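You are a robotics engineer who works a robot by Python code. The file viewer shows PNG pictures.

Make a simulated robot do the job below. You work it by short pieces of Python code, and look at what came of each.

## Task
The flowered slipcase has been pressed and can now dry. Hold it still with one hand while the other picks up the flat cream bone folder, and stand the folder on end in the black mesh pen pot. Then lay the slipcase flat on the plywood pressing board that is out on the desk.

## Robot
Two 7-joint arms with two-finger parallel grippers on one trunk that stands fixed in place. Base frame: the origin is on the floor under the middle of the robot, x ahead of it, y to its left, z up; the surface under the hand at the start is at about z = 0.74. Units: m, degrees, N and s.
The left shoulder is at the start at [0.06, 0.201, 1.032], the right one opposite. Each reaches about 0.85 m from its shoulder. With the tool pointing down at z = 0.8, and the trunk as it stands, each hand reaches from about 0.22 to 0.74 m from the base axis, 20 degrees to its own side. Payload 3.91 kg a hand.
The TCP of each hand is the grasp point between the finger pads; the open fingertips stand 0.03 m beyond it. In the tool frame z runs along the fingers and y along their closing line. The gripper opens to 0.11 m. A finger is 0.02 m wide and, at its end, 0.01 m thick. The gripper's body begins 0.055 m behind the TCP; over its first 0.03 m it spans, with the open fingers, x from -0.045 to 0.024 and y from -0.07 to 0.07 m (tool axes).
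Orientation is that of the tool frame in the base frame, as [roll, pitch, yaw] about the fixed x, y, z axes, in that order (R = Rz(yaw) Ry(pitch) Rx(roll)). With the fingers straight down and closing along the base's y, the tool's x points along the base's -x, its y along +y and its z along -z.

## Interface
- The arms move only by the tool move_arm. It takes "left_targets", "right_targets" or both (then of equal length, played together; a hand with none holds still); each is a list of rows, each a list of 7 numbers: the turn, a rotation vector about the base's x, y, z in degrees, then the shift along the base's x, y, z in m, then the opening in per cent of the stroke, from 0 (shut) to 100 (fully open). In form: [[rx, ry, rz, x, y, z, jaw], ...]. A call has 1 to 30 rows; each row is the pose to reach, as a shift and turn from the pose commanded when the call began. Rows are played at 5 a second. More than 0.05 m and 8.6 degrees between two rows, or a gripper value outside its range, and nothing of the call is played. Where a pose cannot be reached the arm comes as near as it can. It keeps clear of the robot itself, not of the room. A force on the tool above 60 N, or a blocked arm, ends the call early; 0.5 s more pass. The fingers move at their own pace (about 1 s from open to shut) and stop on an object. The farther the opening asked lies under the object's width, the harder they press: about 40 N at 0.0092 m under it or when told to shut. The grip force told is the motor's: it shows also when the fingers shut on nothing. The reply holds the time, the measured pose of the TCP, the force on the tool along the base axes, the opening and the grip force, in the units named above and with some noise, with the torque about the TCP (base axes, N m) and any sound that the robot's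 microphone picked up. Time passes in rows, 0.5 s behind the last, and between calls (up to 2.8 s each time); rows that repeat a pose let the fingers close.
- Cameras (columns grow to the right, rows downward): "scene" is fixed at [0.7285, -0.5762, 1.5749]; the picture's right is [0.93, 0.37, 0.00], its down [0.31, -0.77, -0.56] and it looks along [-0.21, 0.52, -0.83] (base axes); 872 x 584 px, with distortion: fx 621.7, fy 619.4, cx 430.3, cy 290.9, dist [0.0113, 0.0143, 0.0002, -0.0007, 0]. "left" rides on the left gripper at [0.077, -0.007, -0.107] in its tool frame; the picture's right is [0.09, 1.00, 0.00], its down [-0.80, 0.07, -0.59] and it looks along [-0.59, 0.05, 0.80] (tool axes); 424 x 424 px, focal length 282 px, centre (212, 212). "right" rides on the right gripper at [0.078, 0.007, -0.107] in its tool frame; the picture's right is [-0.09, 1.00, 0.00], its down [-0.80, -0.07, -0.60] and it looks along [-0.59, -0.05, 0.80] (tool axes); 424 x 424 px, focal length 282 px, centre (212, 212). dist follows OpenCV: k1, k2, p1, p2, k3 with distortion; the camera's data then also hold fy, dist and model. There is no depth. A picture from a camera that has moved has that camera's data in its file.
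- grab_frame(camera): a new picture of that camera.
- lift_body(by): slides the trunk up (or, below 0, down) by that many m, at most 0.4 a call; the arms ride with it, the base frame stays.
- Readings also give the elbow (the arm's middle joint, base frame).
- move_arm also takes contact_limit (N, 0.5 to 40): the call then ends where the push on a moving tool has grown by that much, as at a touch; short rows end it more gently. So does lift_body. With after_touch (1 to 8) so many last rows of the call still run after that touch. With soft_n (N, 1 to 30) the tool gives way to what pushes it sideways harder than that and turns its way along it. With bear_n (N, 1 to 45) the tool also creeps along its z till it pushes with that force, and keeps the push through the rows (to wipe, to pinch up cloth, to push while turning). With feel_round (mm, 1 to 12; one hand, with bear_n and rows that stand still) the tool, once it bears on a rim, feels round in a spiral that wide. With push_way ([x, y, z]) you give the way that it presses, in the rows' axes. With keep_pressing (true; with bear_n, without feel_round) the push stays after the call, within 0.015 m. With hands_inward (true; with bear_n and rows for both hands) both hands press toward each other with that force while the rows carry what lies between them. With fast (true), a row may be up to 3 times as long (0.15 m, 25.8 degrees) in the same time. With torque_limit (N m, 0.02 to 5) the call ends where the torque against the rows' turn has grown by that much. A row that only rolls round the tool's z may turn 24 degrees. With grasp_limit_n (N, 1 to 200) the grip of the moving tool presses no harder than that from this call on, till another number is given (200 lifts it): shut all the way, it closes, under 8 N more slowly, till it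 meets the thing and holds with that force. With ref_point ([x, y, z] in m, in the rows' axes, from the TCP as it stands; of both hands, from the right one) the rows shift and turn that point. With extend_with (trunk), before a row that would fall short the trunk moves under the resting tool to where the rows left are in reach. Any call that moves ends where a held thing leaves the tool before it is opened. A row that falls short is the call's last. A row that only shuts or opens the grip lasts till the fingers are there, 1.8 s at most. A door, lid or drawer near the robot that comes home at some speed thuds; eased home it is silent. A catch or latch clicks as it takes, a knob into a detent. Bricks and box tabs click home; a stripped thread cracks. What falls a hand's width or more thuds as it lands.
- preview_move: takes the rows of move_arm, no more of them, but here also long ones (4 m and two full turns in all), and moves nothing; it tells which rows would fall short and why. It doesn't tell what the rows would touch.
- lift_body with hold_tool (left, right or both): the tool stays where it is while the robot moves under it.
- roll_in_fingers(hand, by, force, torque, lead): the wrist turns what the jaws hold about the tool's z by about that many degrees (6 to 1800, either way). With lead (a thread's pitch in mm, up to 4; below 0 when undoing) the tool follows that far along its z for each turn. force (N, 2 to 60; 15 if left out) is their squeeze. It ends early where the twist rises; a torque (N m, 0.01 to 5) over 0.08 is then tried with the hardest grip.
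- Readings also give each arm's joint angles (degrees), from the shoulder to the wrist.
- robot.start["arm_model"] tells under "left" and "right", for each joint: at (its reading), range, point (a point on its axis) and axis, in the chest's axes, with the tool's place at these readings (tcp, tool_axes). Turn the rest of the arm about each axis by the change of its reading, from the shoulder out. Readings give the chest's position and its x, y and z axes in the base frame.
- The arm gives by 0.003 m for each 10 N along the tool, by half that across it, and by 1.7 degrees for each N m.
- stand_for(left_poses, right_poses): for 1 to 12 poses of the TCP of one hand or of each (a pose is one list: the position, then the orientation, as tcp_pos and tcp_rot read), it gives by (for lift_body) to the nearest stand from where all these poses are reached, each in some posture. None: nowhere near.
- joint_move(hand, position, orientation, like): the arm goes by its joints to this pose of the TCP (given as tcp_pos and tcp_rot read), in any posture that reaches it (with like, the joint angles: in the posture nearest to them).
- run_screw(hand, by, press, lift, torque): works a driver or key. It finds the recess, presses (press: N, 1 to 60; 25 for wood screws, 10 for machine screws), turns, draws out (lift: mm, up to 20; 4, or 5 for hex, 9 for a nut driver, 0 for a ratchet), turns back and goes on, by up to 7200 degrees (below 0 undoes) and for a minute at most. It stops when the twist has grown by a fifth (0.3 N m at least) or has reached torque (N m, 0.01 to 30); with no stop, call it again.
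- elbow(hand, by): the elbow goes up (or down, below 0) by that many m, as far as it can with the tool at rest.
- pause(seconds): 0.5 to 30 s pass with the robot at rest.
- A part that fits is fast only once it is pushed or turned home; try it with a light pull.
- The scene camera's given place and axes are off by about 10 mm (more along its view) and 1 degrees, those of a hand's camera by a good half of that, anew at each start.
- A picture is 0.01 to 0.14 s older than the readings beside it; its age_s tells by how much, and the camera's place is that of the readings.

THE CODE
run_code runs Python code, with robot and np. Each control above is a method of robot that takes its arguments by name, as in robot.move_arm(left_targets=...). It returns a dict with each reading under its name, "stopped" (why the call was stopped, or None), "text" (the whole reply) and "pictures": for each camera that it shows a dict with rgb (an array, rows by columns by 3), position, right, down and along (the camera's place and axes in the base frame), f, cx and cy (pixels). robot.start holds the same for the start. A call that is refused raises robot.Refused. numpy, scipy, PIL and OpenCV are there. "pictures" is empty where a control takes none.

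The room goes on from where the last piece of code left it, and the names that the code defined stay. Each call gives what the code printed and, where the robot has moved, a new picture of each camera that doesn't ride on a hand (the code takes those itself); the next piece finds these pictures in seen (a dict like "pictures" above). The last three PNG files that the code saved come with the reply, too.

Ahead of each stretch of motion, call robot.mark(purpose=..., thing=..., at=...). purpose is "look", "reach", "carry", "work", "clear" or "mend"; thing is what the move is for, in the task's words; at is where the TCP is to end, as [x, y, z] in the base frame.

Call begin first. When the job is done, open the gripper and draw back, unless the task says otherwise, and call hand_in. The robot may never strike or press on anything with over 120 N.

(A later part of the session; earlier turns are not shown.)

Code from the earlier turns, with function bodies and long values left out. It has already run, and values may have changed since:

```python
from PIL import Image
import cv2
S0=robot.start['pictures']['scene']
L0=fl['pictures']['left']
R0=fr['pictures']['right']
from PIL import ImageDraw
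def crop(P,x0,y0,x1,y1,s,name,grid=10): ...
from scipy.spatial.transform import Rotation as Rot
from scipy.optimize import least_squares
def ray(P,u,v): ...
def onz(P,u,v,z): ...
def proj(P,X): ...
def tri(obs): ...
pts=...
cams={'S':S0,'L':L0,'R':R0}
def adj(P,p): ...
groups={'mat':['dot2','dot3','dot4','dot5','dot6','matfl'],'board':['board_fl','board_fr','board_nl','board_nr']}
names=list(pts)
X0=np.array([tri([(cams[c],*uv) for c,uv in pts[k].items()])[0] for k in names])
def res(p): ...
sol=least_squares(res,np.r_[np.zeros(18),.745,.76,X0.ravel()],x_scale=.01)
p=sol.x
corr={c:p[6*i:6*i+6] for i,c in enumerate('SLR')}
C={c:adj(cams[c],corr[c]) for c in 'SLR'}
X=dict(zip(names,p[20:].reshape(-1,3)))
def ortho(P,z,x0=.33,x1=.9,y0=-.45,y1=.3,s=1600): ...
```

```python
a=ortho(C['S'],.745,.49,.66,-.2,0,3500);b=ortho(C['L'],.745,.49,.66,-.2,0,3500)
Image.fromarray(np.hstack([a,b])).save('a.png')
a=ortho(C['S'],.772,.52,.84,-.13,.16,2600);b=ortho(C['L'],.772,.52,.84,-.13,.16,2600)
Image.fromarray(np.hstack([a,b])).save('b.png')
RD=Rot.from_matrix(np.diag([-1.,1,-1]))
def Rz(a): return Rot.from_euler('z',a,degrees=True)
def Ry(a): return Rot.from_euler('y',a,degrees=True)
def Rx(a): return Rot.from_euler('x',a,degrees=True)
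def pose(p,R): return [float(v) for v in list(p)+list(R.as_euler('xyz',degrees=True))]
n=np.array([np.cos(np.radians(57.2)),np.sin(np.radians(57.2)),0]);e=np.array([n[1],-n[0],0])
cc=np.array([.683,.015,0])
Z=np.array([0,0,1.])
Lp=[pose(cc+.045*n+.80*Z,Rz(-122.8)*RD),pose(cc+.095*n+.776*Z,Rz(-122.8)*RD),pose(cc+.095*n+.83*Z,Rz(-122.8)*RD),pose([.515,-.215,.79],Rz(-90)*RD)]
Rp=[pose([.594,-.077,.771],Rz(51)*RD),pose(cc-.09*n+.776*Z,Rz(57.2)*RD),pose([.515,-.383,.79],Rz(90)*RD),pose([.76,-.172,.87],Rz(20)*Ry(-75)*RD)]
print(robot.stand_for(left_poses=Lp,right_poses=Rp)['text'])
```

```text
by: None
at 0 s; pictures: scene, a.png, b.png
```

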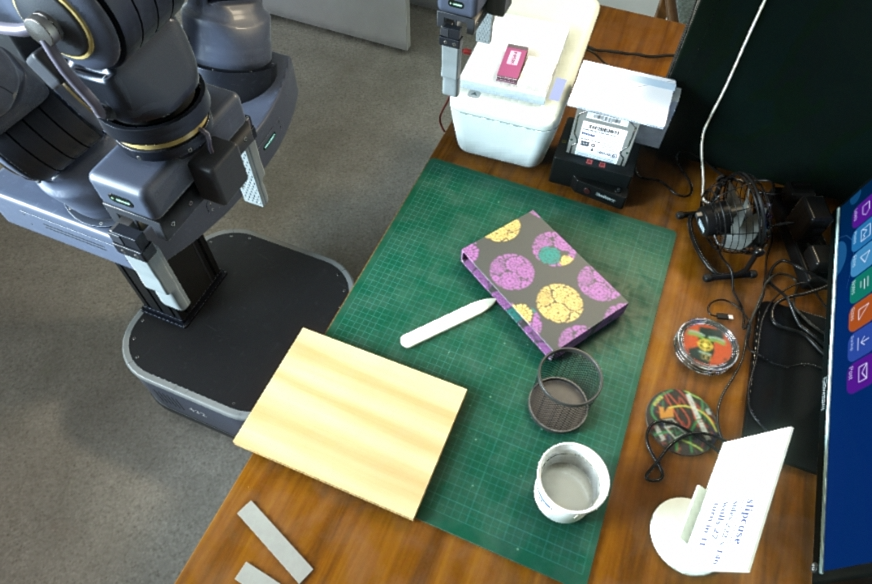

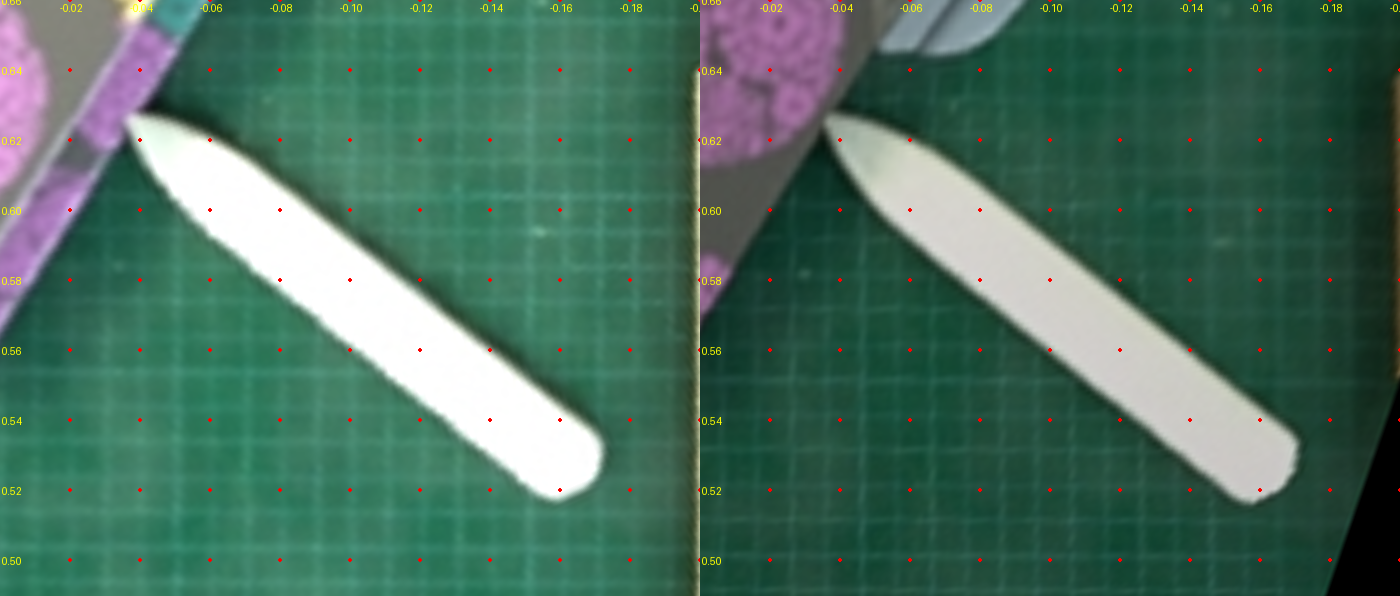

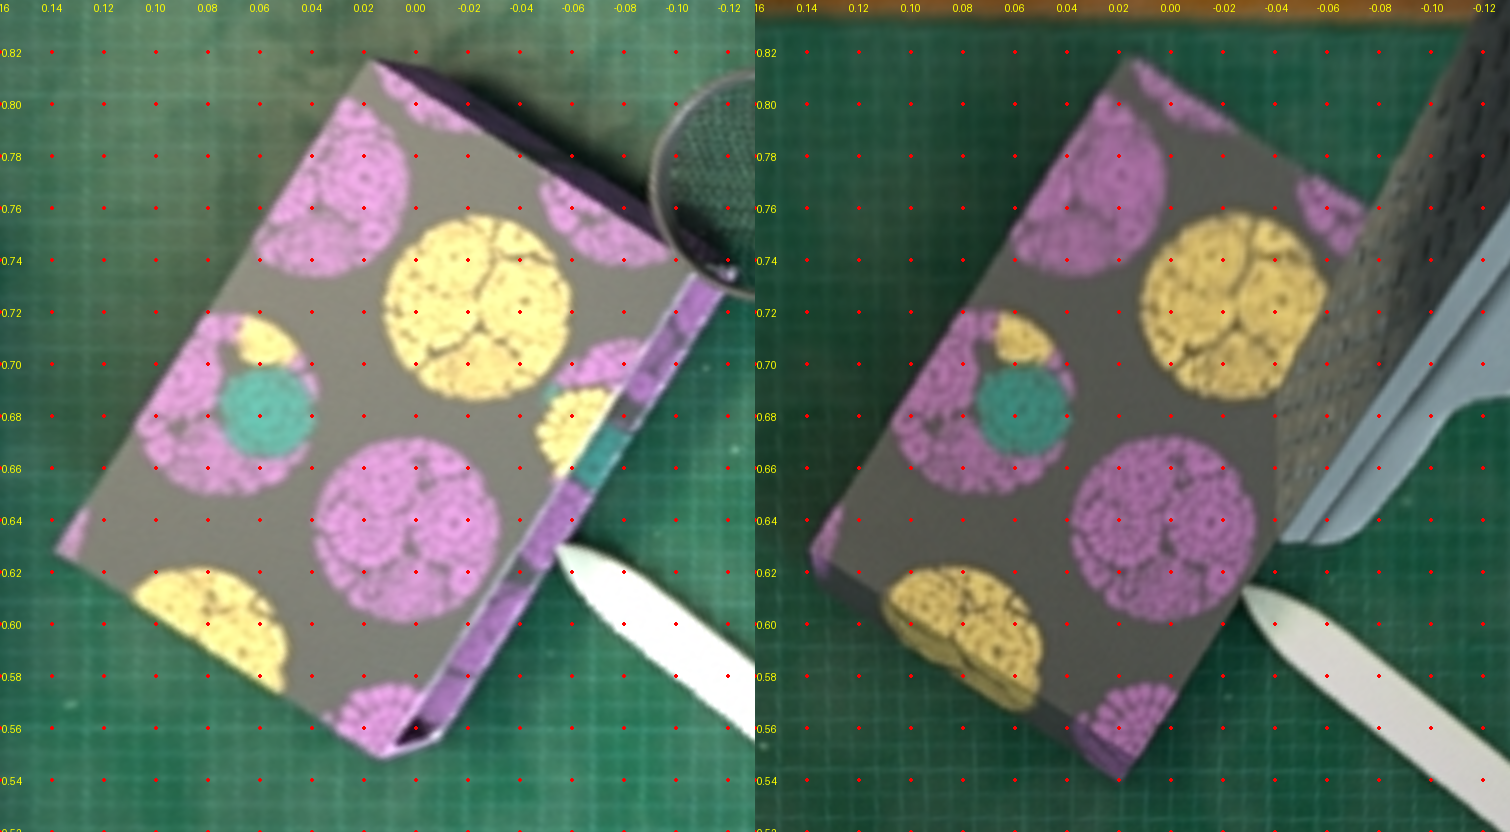

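```python
for q in Lp: print('L',np.round(q,3),robot.stand_for(left_poses=[q])['text'])
for q in Rp: print('R',np.round(q,3),robot.stand_for(right_poses=[q])['text'])
AM=robot.start['arm_model']
chest=(np.array(robot.start['chest position']),np.array(robot.start['chest axes']))
def fk(h,q,full=False,dz=0):
    m=AM[h];R=np.eye(3);t=np.zeros(3);P=[]
    for i in range(7):
        a=np.array(m['axis'][i]);a/=np.linalg.norm(a);pt=np.array(m['point'][i])
        P.append(R@pt+t)
        Ri=Rot.from_rotvec(a*np.radians(q[i]-m['at'][i])).as_matrix()
        t=t+R@(pt-Ri@pt);R=R@Ri
    Cm=chest[1].T;c=chest[0]+dz*Z
    p=Cm@(R@np.array(m['tcp'])+t)+c;Rt=Cm@R@np.array(m['tool_axes']).T
    if full: return p,Rt,[Cm@x+c for x in P]
    return p,Rt
print(fk('left',robot.start['left_joint angles'],True))
m=AM['left'];P=np.array(m['point']);print(np.linalg.norm(P[3]-P[1]),np.linalg.norm(P[5]-P[3]))
```

```text
L [  0.707   0.053   0.8   180.      0.     57.2  ] by: None
L [  0.734   0.095   0.776 180.      0.     57.2  ] by: None
L [  0.734   0.095   0.83  180.      0.     57.2  ] by: None
L [  0.515  -0.215   0.79  180.      0.     90.   ] by: None
R [   0.594   -0.077    0.771 -180.       0.    -129.   ] by: 0.0
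R [   0.634   -0.061    0.776 -180.       0.    -122.8  ] by: 0.0
R [   0.515   -0.383    0.79  -180.       0.     -90.   ] by: 0.0
R [   0.76    -0.172    0.87  -180.      75.    -160.   ] by: -0.1
(array([0.5013, 0.1052, 1.0678]), array([[-1.    ,  0.0011,  0.0021],
       [ 0.0011,  1.    , -0.0012],
       [-0.0021, -0.0012, -1.    ]]), [array([0.0598, 0.1464, 0.8813]), array([0.0597, 0.2016, 1.0324]), array([0.1087, 0.2122, 1.1205]), array([0.223 , 0.2372, 1.3262]), array([0.3119, 0.195 , 1.3091]), array([0.5008, 0.1054, 1.2728]), array([0.501 , 0.1054, 1.2028])])
0.3380055324990998 0.3120191821026393
at 0 s; pictures: scene
```

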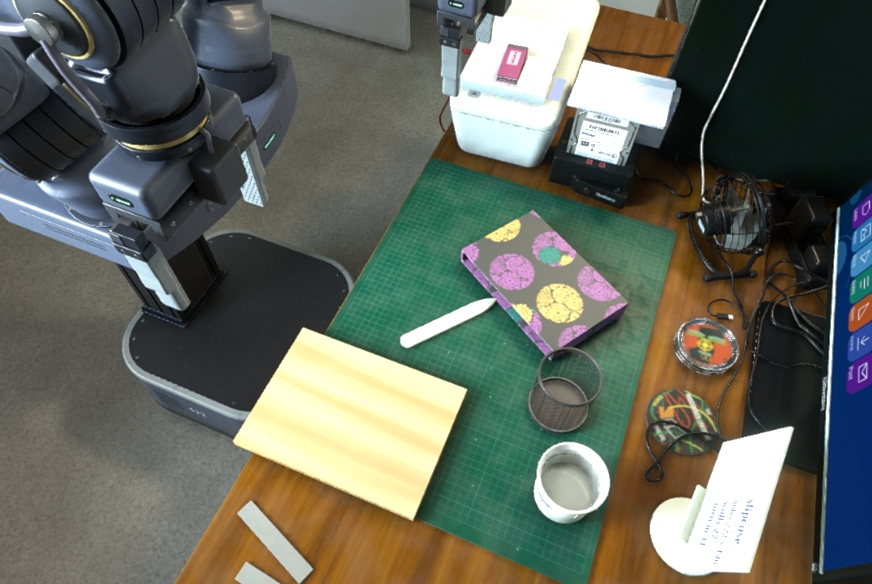

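```python
def Rax(a,d): return Rot.from_rotvec(np.array(a)/np.linalg.norm(a)*np.radians(d))
last=robot.start
def cur(h,r=None):
    r=r or last
    return np.array(r[h+'_tcp_pos']),Rot.from_euler('xyz',r[h+'_tcp_rot'],degrees=True)
def row(base,p,R,j): return [float(v) for v in list(np.degrees((R*base[1].inv()).as_rotvec()))+list(np.array(p)-base[0])+[j]]
for yaw0 in (-122.8,57.2):
  for lean in (20,30):
    R1=Rax(n,-lean)*Rz(yaw0)*RD
    print(yaw0,lean,R1.apply(Z))
    tip=cc+.086*n+.75*Z
    P1=tip-.03*R1.apply(Z)
    R2=Rz(32.8)*R1;P2=np.array([.515,-.215,.765])-.03*R2.apply(Z)
    print(robot.stand_for(left_poses=[pose(P1,R1)])['text'],robot.stand_for(left_poses=[pose(P2,R2)])['text'])
    b=cur('left')
    print(robot.preview_move(left_targets=[row(b,P1+.03*Z-.04*n,R1,0),row(b,P1,R1,0),row(b,P1+.04*Z,R1,0),row(b,P2+.03*Z,R2,0),row(b,P2,R2,0)],right_targets=[[0,0,0,0,-.15,0,100]]*5)['text'])
```

```text
-122.8 20 [ 0.2875 -0.1853 -0.9397]
by: 0.0 by: 0.0
every row is in reach
-122.8 30 [ 0.4203 -0.2709 -0.866 ]
by: 0.0 by: 0.0
every row is in reach
57.2 20 [ 0.2875 -0.1853 -0.9397]
by: 0.0 by: 0.0
every row is in reach
57.2 30 [ 0.4203 -0.2709 -0.866 ]
by: 0.0 by: 0.0
every row is in reach
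at 0 s; pictures: scene
```

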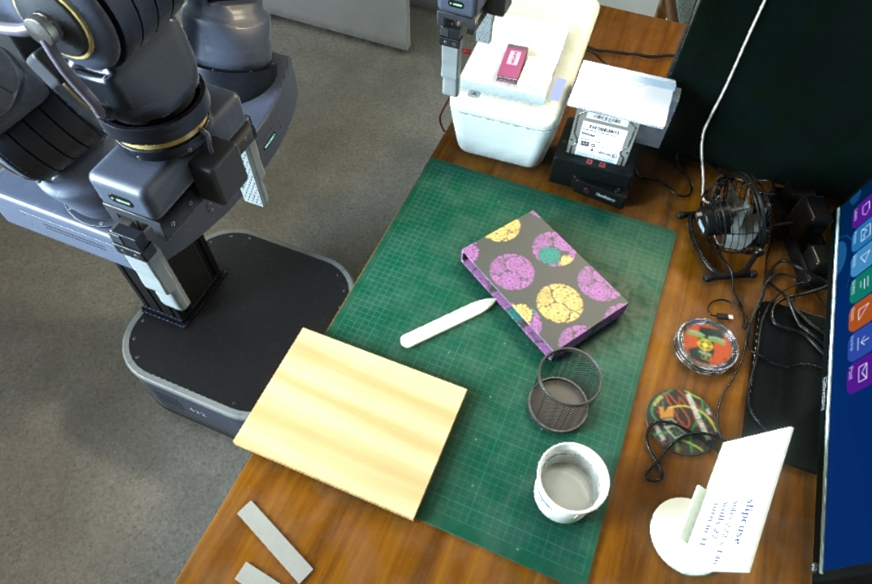

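```python
butt=np.array([.5215,-.1675,.743]);ftip=np.array([.6262,-.0355,.743])
u=(ftip-butt);Lf=np.linalg.norm(u);u/=Lf;ang=np.degrees(np.arctan2(u[1],u[0]));print(Lf,ang)
RL=Rax(n,-22)*Rz(-122.8)*RD
hold_tip=cc+.055*n-.01*e+.774*Z
PLh=hold_tip-.03*RL.apply(Z)
RG=Rz(ang)*RD;sg=.118
PG=butt+sg*u;PG[2]=.771
pot=np.array([.766,-.172,.745])
bl=cur('left');br=cur('right')
def place(yaw,pit,foot):
    R=Rz(yaw)*Ry(-pit)*RD
    return foot-sg*R.apply([1,0,0])-.028*R.apply(Z),R
for yaw in (0,25,50):
  for pit in (72,80):
    P,R=place(yaw,pit,pot)
    rr=[row(br,PG+.08*Z,RG,45),row(br,PG,RG,45),row(br,PG+.06*Z-.03*u,RG,20),row(br,P+.12*Z-[.08,0,0],R,20),row(br,P+.12*Z,R,20),row(br,P+.06*Z,R,20),row(br,P,R,20)]
    print(yaw,pit,P,robot.preview_move(left_targets=[row(bl,PLh,RL,0)]*len(rr),right_targets=rr)['text'])
```

```text
0.16848172007668963 51.57918832769118
0 72 [ 0.7758 -0.172   0.8659] every row is in reach
0 80 [ 0.7589 -0.172   0.8661] every row is in reach
25 72 [ 0.7749 -0.1678  0.8659] every row is in reach
25 80 [ 0.7596 -0.175   0.8661] every row is in reach
50 72 [ 0.7723 -0.1645  0.8659] every row is in reach
50 80 [ 0.7614 -0.1774  0.8661] every row is in reach
at 0 s; pictures: scene
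```

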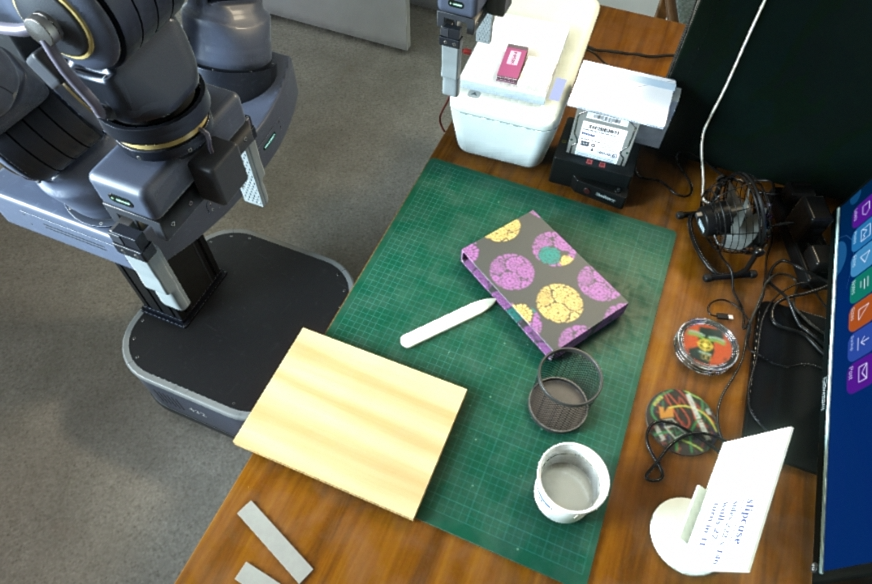

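```python
RR=Rz(57.2)*RD
PLs=cc+.085*n+.750*Z-.03*RL.apply(Z);PRs=cc-.085*n+.776*Z
bc=np.array([.513,-.299,0])
def carried(P,R,c,a,dz): return c+Rz(a).apply(P-cc)+dz*Z,Rz(a)*R
way=[(cc,0,0),(cc+[-.02,0,0],0,.04),(np.array([.57,-.06,0]),12,.045),(np.array([.52,-.2,0]),25,.045),(bc,32.8,.04),(bc,32.8,.012)]
ll=[row(bl,PLh,RL,0)]+[row(bl,*carried(PLs,RL,*w),0) for w in way]
rr=[row(br,PG,RG,45)]+[row(br,*carried(PRs,RR,*w),70) for w in way]
print(robot.preview_move(left_targets=ll,right_targets=rr)['text'])
```

```text
every row is in reach
at 0 s; pictures: scene
```

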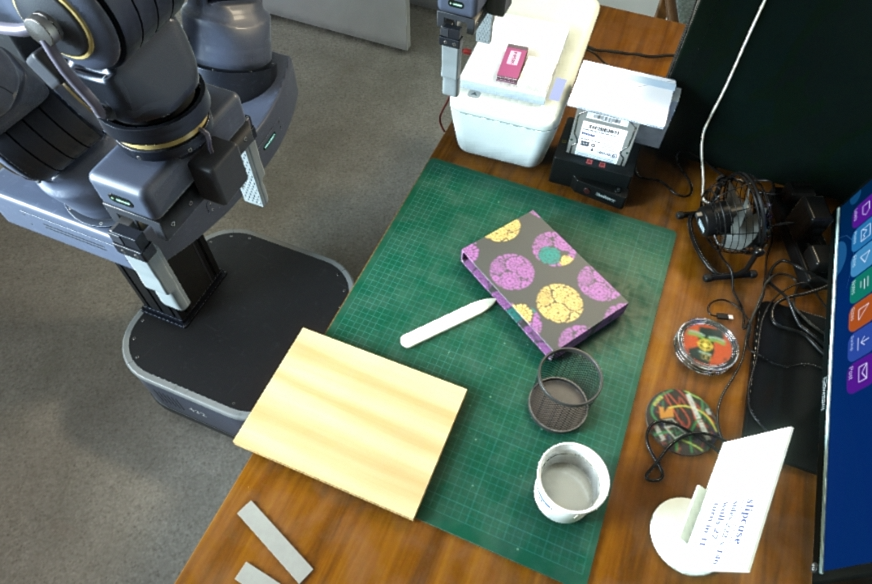

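```python
from math import comb
def bez(P,s):
    P=np.array(P);k=len(P)-1
    return sum(comb(k,i)*s**i*(1-s)**(k-i)*P[i] for i in range(k+1))
def ease(N,a=.28):
    t=(np.arange(N)+.5)/N;v=np.minimum(1,np.minimum(t,1-t)/a+.08);return np.cumsum(v)/v.sum()
def sm(s,a,b):
    t=np.clip((s-a)/(b-a),0,1);return t*t*(3-2*t)
def slerp(A,B,s): return Rot.from_rotvec((B*A.inv()).as_rotvec()*s)*A
def chk(rows):
    r=np.array([[0]*7]+rows);dp=np.linalg.norm(np.diff(r[:,3:6],axis=0),axis=1).max()
    Q=Rot.from_rotvec(np.radians(r[:,:3]));da=np.degrees((Q[1:]*Q[:-1].inv()).magnitude()).max()
    print('rows',len(rows),'max step',round(dp,4),round(da,2));return dp<.05 and da<8.6
def go(**k):
    global last
    last=robot.move_arm(**k);print(last['text']);return last
def hand(h,name=None):
    P=robot.grab_frame(camera=h)['pictures'][h]
    if name: crop(P,0,0,424,424,2,name,0)
    return P
b=cur('left');T=PLh+.022*Z
rows=[row(b,bez([b[0],T+[-.02,0,.13],T],s),slerp(b[1],RL,s),100*(1-sm(s,0,.7))) for s in ease(22)]
pv=robot.preview_move(left_targets=rows)['text'];print(pv)
if chk(rows) and 'every row' in pv:
    robot.mark(purpose='reach',thing='flowered slipcase',at=[float(v) for v in PLh])
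    go(left_targets=rows)
    L1=hand('left','a.png')
print(T,pose(T,RL))
```

```text
every row is in reach
rows 22 max step 0.0217 7.37
t: 5.2
left_tcp_pos: [0.695, 0.0725, 0.8234]
left_tcp_rot: [158.0, -0.3, 57.3]
left_wrist_force: [0.5, 1.0, 0.6]
left_ft_torque: [0.03, 0.0, 0.01]
left_width: 0.0
left_grasp_force: 31.4
left_joint angles: [1.8, 69.3, 21.2, 56.3, -42.4, 44.2, -95.1]
left_elbow: [0.3766, 0.2534, 1.1426]
right_tcp_pos: [0.436, -0.3322, 1.1577]
right_tcp_rot: [179.9, 0.0, -179.9]
right_wrist_force: [0.6, 0.1, -0.5]
right_ft_torque: [-0.02, 0.01, -0.02]
right_width: 0.1101
right_grasp_force: 0.0
right_joint angles: [27.0, 12.1, 32.3, 74.8, -26.5, 96.0, 2.3]
right_elbow: [0.1242, -0.3467, 1.3341]
left joints allow a turn about the tool's z of: [80.0, -310.0]
trunk travel left (down, up): [-0.476, 0.114]
chest position: [0.0021, -0.0004, 1.0322]
chest axes: [[1.0, 0.0, -0.0024], [0.0, 1.0, 0.0006], [0.0024, -0.0006, 1.0]]
[0.6949 0.0727 0.8238] [0.6949418317743528, 0.07273606931347346, 0.8238155156370036, 158.00000000000003, 1.2722218725854067e-14, 57.20000000000001]
at 5 s; pictures: scene, a.png
```

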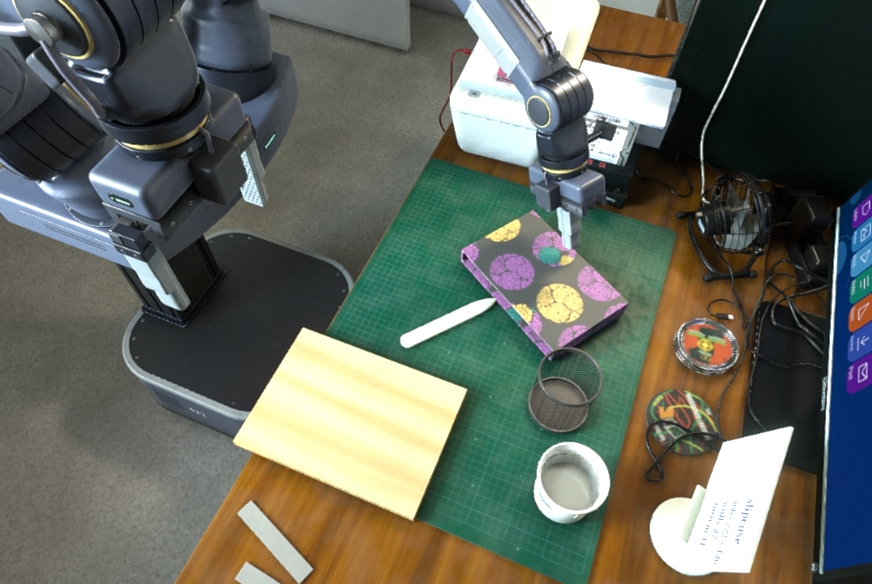

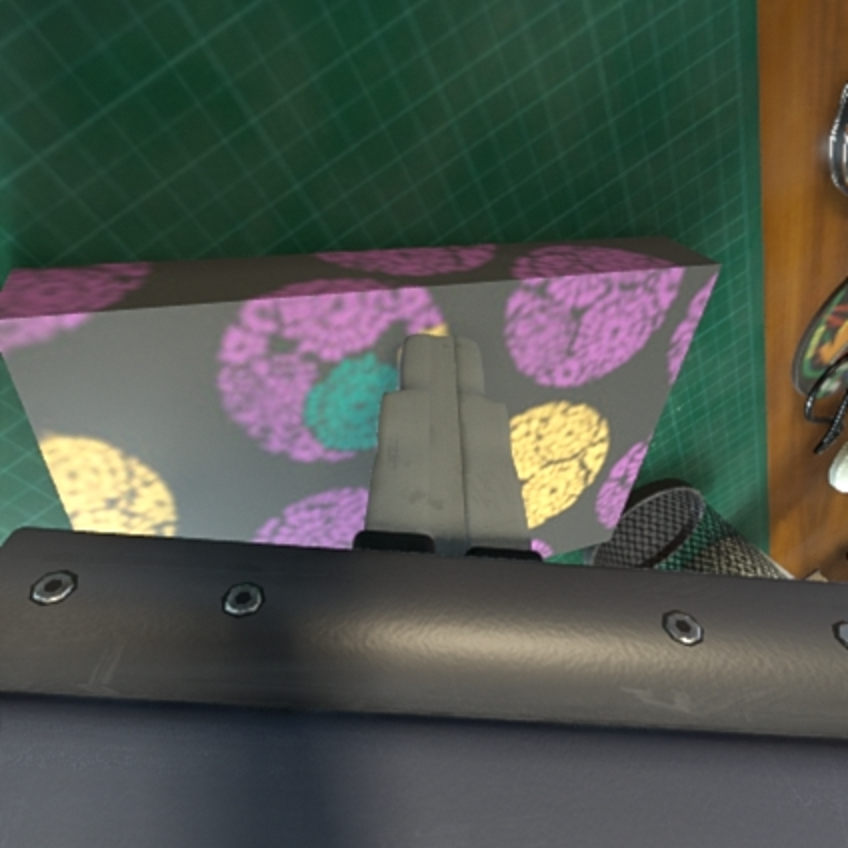

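```python
S1=seen['scene'];stL1=last
L1c=adj(L1,corr['L'])
print(proj(L1c,X['C top'])*2,proj(L1c,X['B top'])*2,proj(L1c,X['teal'])*2, proj(L1c,cur('left')[0]+cur('left')[1].apply([.01,0,.03]))*2)
r=go(left_targets=[[0,0,0,0,0,-z,0] for z in (.005,.010,.015,.018,.021,.024,.027,.030)],contact_limit=3)
if r['stopped']:
    robot.mark(purpose='work',thing='flowered slipcase',at=[float(v) for v in cur('left')[0]])
    go(left_targets=[[0,0,0,0,0,0,0]]*3,bear_n=5,push_way=[0,0,-1],keep_pressing=True)
L2=hand('left','a.png')
```

```text
[710.9795 242.6594] [-21.7737 282.2343] [352.4832 381.722 ] [427.7279 322.4976]
t: 7.0
left_tcp_pos: [0.6941, 0.073, 0.8047]
left_tcp_rot: [158.0, -0.3, 57.3]
left_wrist_force: [0.5, 0.4, 1.3]
left_ft_torque: [-0.01, 0.03, -0.02]
left_width: 0.0
left_grasp_force: 31.2
left_joint angles: [2.2, 71.0, 20.5, 56.2, -42.9, 42.3, -94.9]
left_elbow: [0.3784, 0.2503, 1.131]
right_tcp_pos: [0.436, -0.3322, 1.1577]
right_tcp_rot: [179.9, 0.0, -179.9]
right_wrist_force: [0.8, -0.2, 0.0]
right_ft_torque: [0.02, 0.0, 0.0]
right_width: 0.1101
right_grasp_force: 0.0
right_joint angles: [27.0, 12.2, 32.3, 74.8, -26.5, 96.0, 2.3]
right_elbow: [0.1242, -0.3467, 1.3341]
left joints allow a turn about the tool's z of: [80.0, -310.0]
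trunk travel left (down, up): [-0.476, 0.114]
chest position: [0.0021, -0.0004, 1.0321]
chest axes: [[1.0, 0.0, -0.0023], [0.0, 1.0, 0.0005], [0.0023, -0.0005, 1.0]]
stopped in row 6 (left hand): the force on the tool changed by as much as was asked; the commanded pose now lies on the row's line, as far along as the tool got
t: 7.7
left_tcp_pos: [0.6946, 0.0725, 0.8042]
left_tcp_rot: [157.9, -0.3, 57.3]
left_wrist_force: [-0.6, 1.3, 4.7]
left_mean force: [-0.69, 1.24, 3.56]
left_still pressing with: 5
left_ft_torque: [0.03, -0.02, 0.0]
left_width: 0.0
left_grasp_force: 31.3
left_joint angles: [2.1, 71.2, 20.5, 55.9, -42.9, 42.3, -94.9]
left_elbow: [0.3796, 0.2508, 1.1279]
right_tcp_pos: [0.4358, -0.332, 1.1577]
right_tcp_rot: [179.9, 0.0, -179.9]
right_wrist_force: [-0.2, 0.6, -0.8]
right_mean force: [-0.19, 0.27, -0.33]
right_ft_torque: [-0.02, -0.02, 0.02]
right_width: 0.1101
right_grasp_force: 0.1
right_joint angles: [27.0, 12.2, 32.3, 74.8, -26.6, 95.9, 2.4]
right_elbow: [0.125, -0.3451, 1.3312]
left joints allow a turn about the tool's z of: [80.0, -310.0]
trunk travel left (down, up): [-0.476, 0.114]
chest position: [0.0017, -0.0003, 1.0322]
chest axes: [[1.0, 0.0001, -0.002], [-0.0001, 1.0, 0.0005], [0.002, -0.0005, 1.0]]
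at 8 s; pictures: scene, a.png
```

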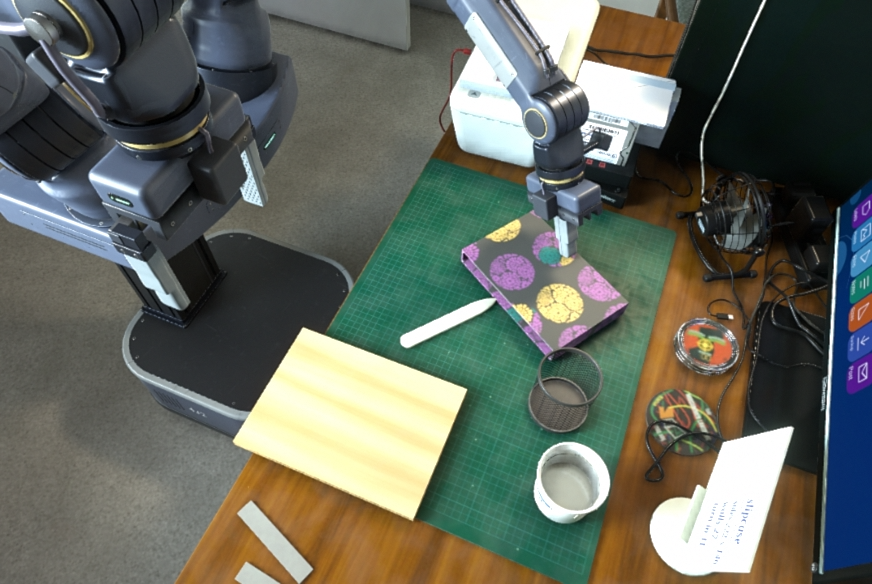

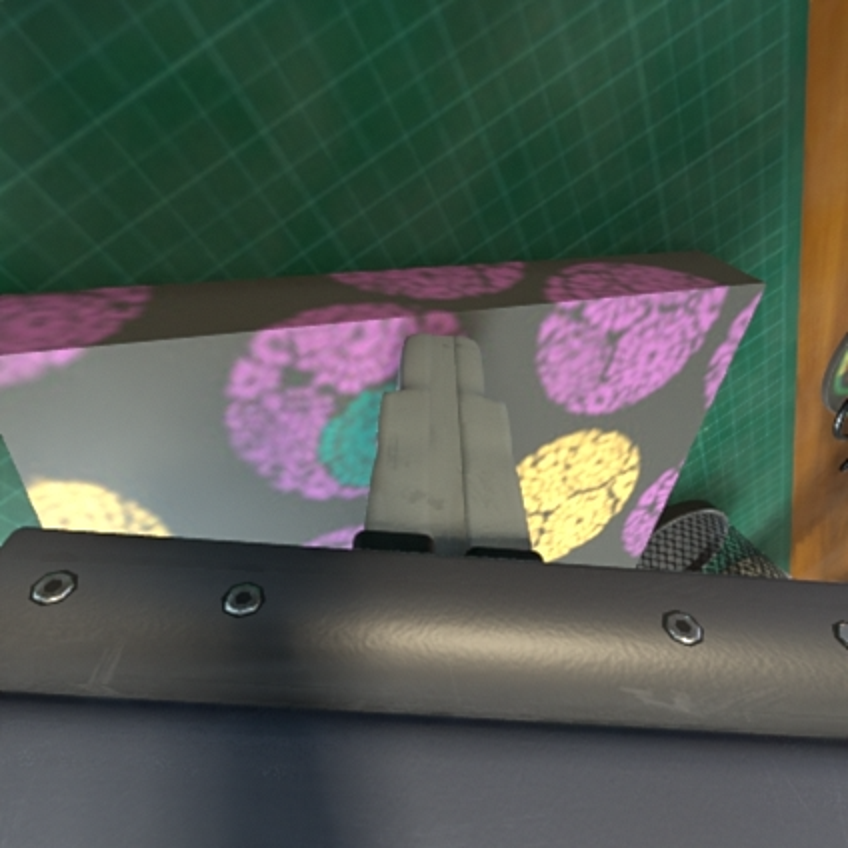

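```python
S2=seen['scene'];stL2=last
b=cur('right');T=PG+.05*Z
rows=[row(b,bez([b[0],T+[-.015,-.025,.15],T],s),slerp(b[1],RG,s),100-58*sm(s,0,.7)) for s in ease(18)]
pv=robot.preview_move(right_targets=rows)['text'];print(pv)
if chk(rows) and 'every row' in pv:
    robot.mark(purpose='reach',thing='bone folder',at=[float(v) for v in PG])
    go(right_targets=rows)
    R1=hand('right');crop(R1,0,0,424,290,3,'a.png')
    stR1=last
crop(L2,0,100,424,300,3,'b.png')
print(T,pose(T,RG))
```

```text
every row is in reach
rows 18 max step 0.0414 3.74
t: 12.5
left_tcp_pos: [0.6936, 0.0725, 0.8043]
left_tcp_rot: [157.9, -0.3, 57.3]
left_wrist_force: [-0.8, 0.0, 4.9]
left_still pressing with: 5
left_ft_torque: [0.03, 0.03, 0.03]
left_width: 0.0
left_grasp_force: 30.7
left_joint angles: [2.0, 71.1, 20.4, 56.2, -43.0, 42.1, -94.8]
left_elbow: [0.3754, 0.249, 1.1347]
right_tcp_pos: [0.5924, -0.0767, 0.8241]
right_tcp_rot: [179.9, -0.3, -128.7]
right_wrist_force: [-0.4, 1.1, -0.4]
right_ft_torque: [-0.02, 0.01, 0.0]
right_width: 0.0467
right_grasp_force: 0.0
right_joint angles: [3.2, 67.4, 31.1, 65.8, -53.6, 67.8, -11.0]
right_elbow: [0.3702, -0.2623, 1.1502]
right joints allow a turn about the tool's z of: [230.0, -160.0]
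trunk travel left (down, up): [-0.476, 0.114]
chest position: [0.0028, 0.0, 1.0324]
chest axes: [[1.0, 0.0, -0.0027], [0.0, 1.0, 0.0], [0.0027, 0.0, 1.0]]
[ 0.5948 -0.0751  0.821 ] [0.5948290234357556, -0.07505080139904731, 0.8210000000000001, -180.0, 0.0, -128.42081167230884]
at 13 s; pictures: scene, a.png, b.png
```

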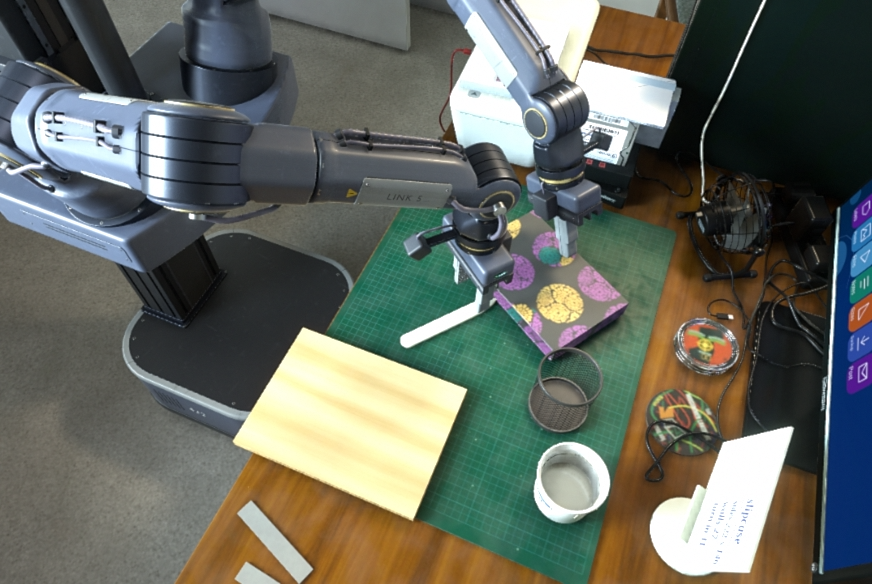

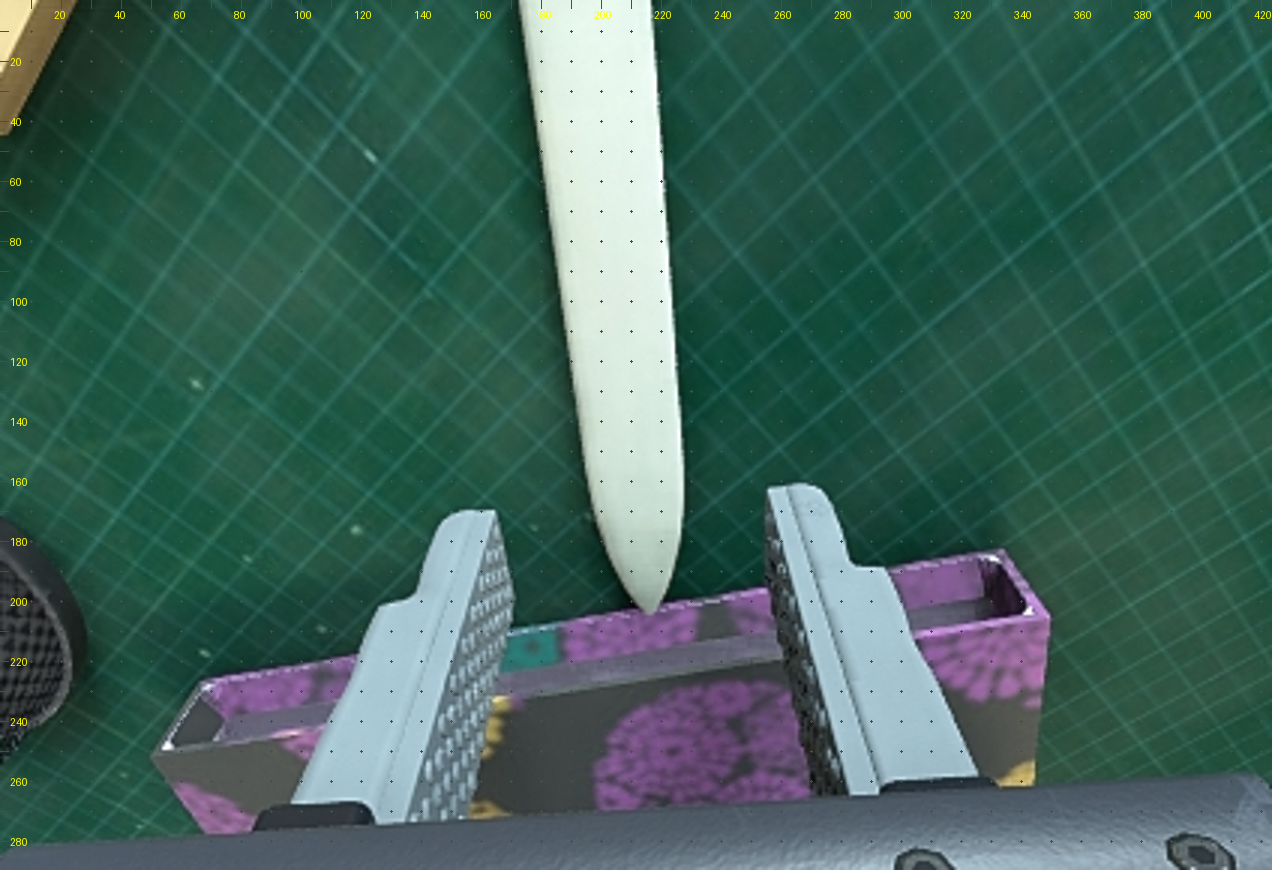

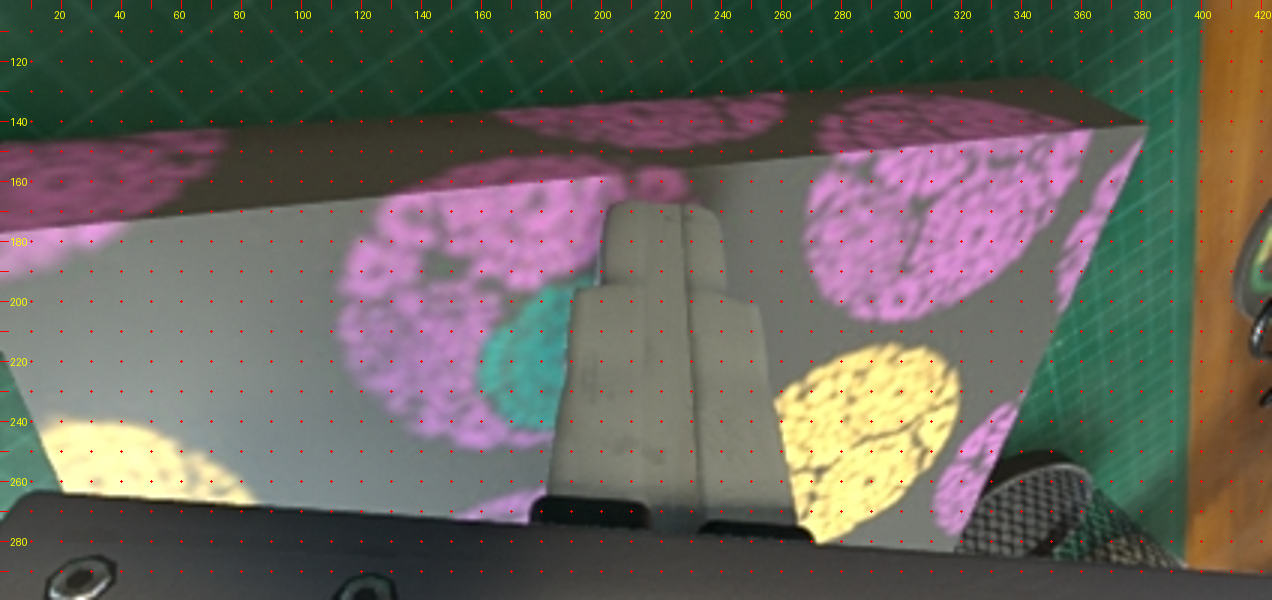

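```python
R1b=hand('right');L2b=hand('left')
print(R1['position'],R1b['position'],L2['position'],L2b['position'])
crop(R1b,30,140,230,280,6,'a.png');crop(R1b,180,140,380,280,6,'b.png');crop(L1,0,100,424,300,3,'c.png')
```

```text
[ 0.5392 -0.1321  0.9308] [ 0.5392 -0.1321  0.9308] [0.6981 0.1606 0.9019] [0.6981 0.1607 0.9019]
at 13 s; pictures: a.png, b.png, c.png
```

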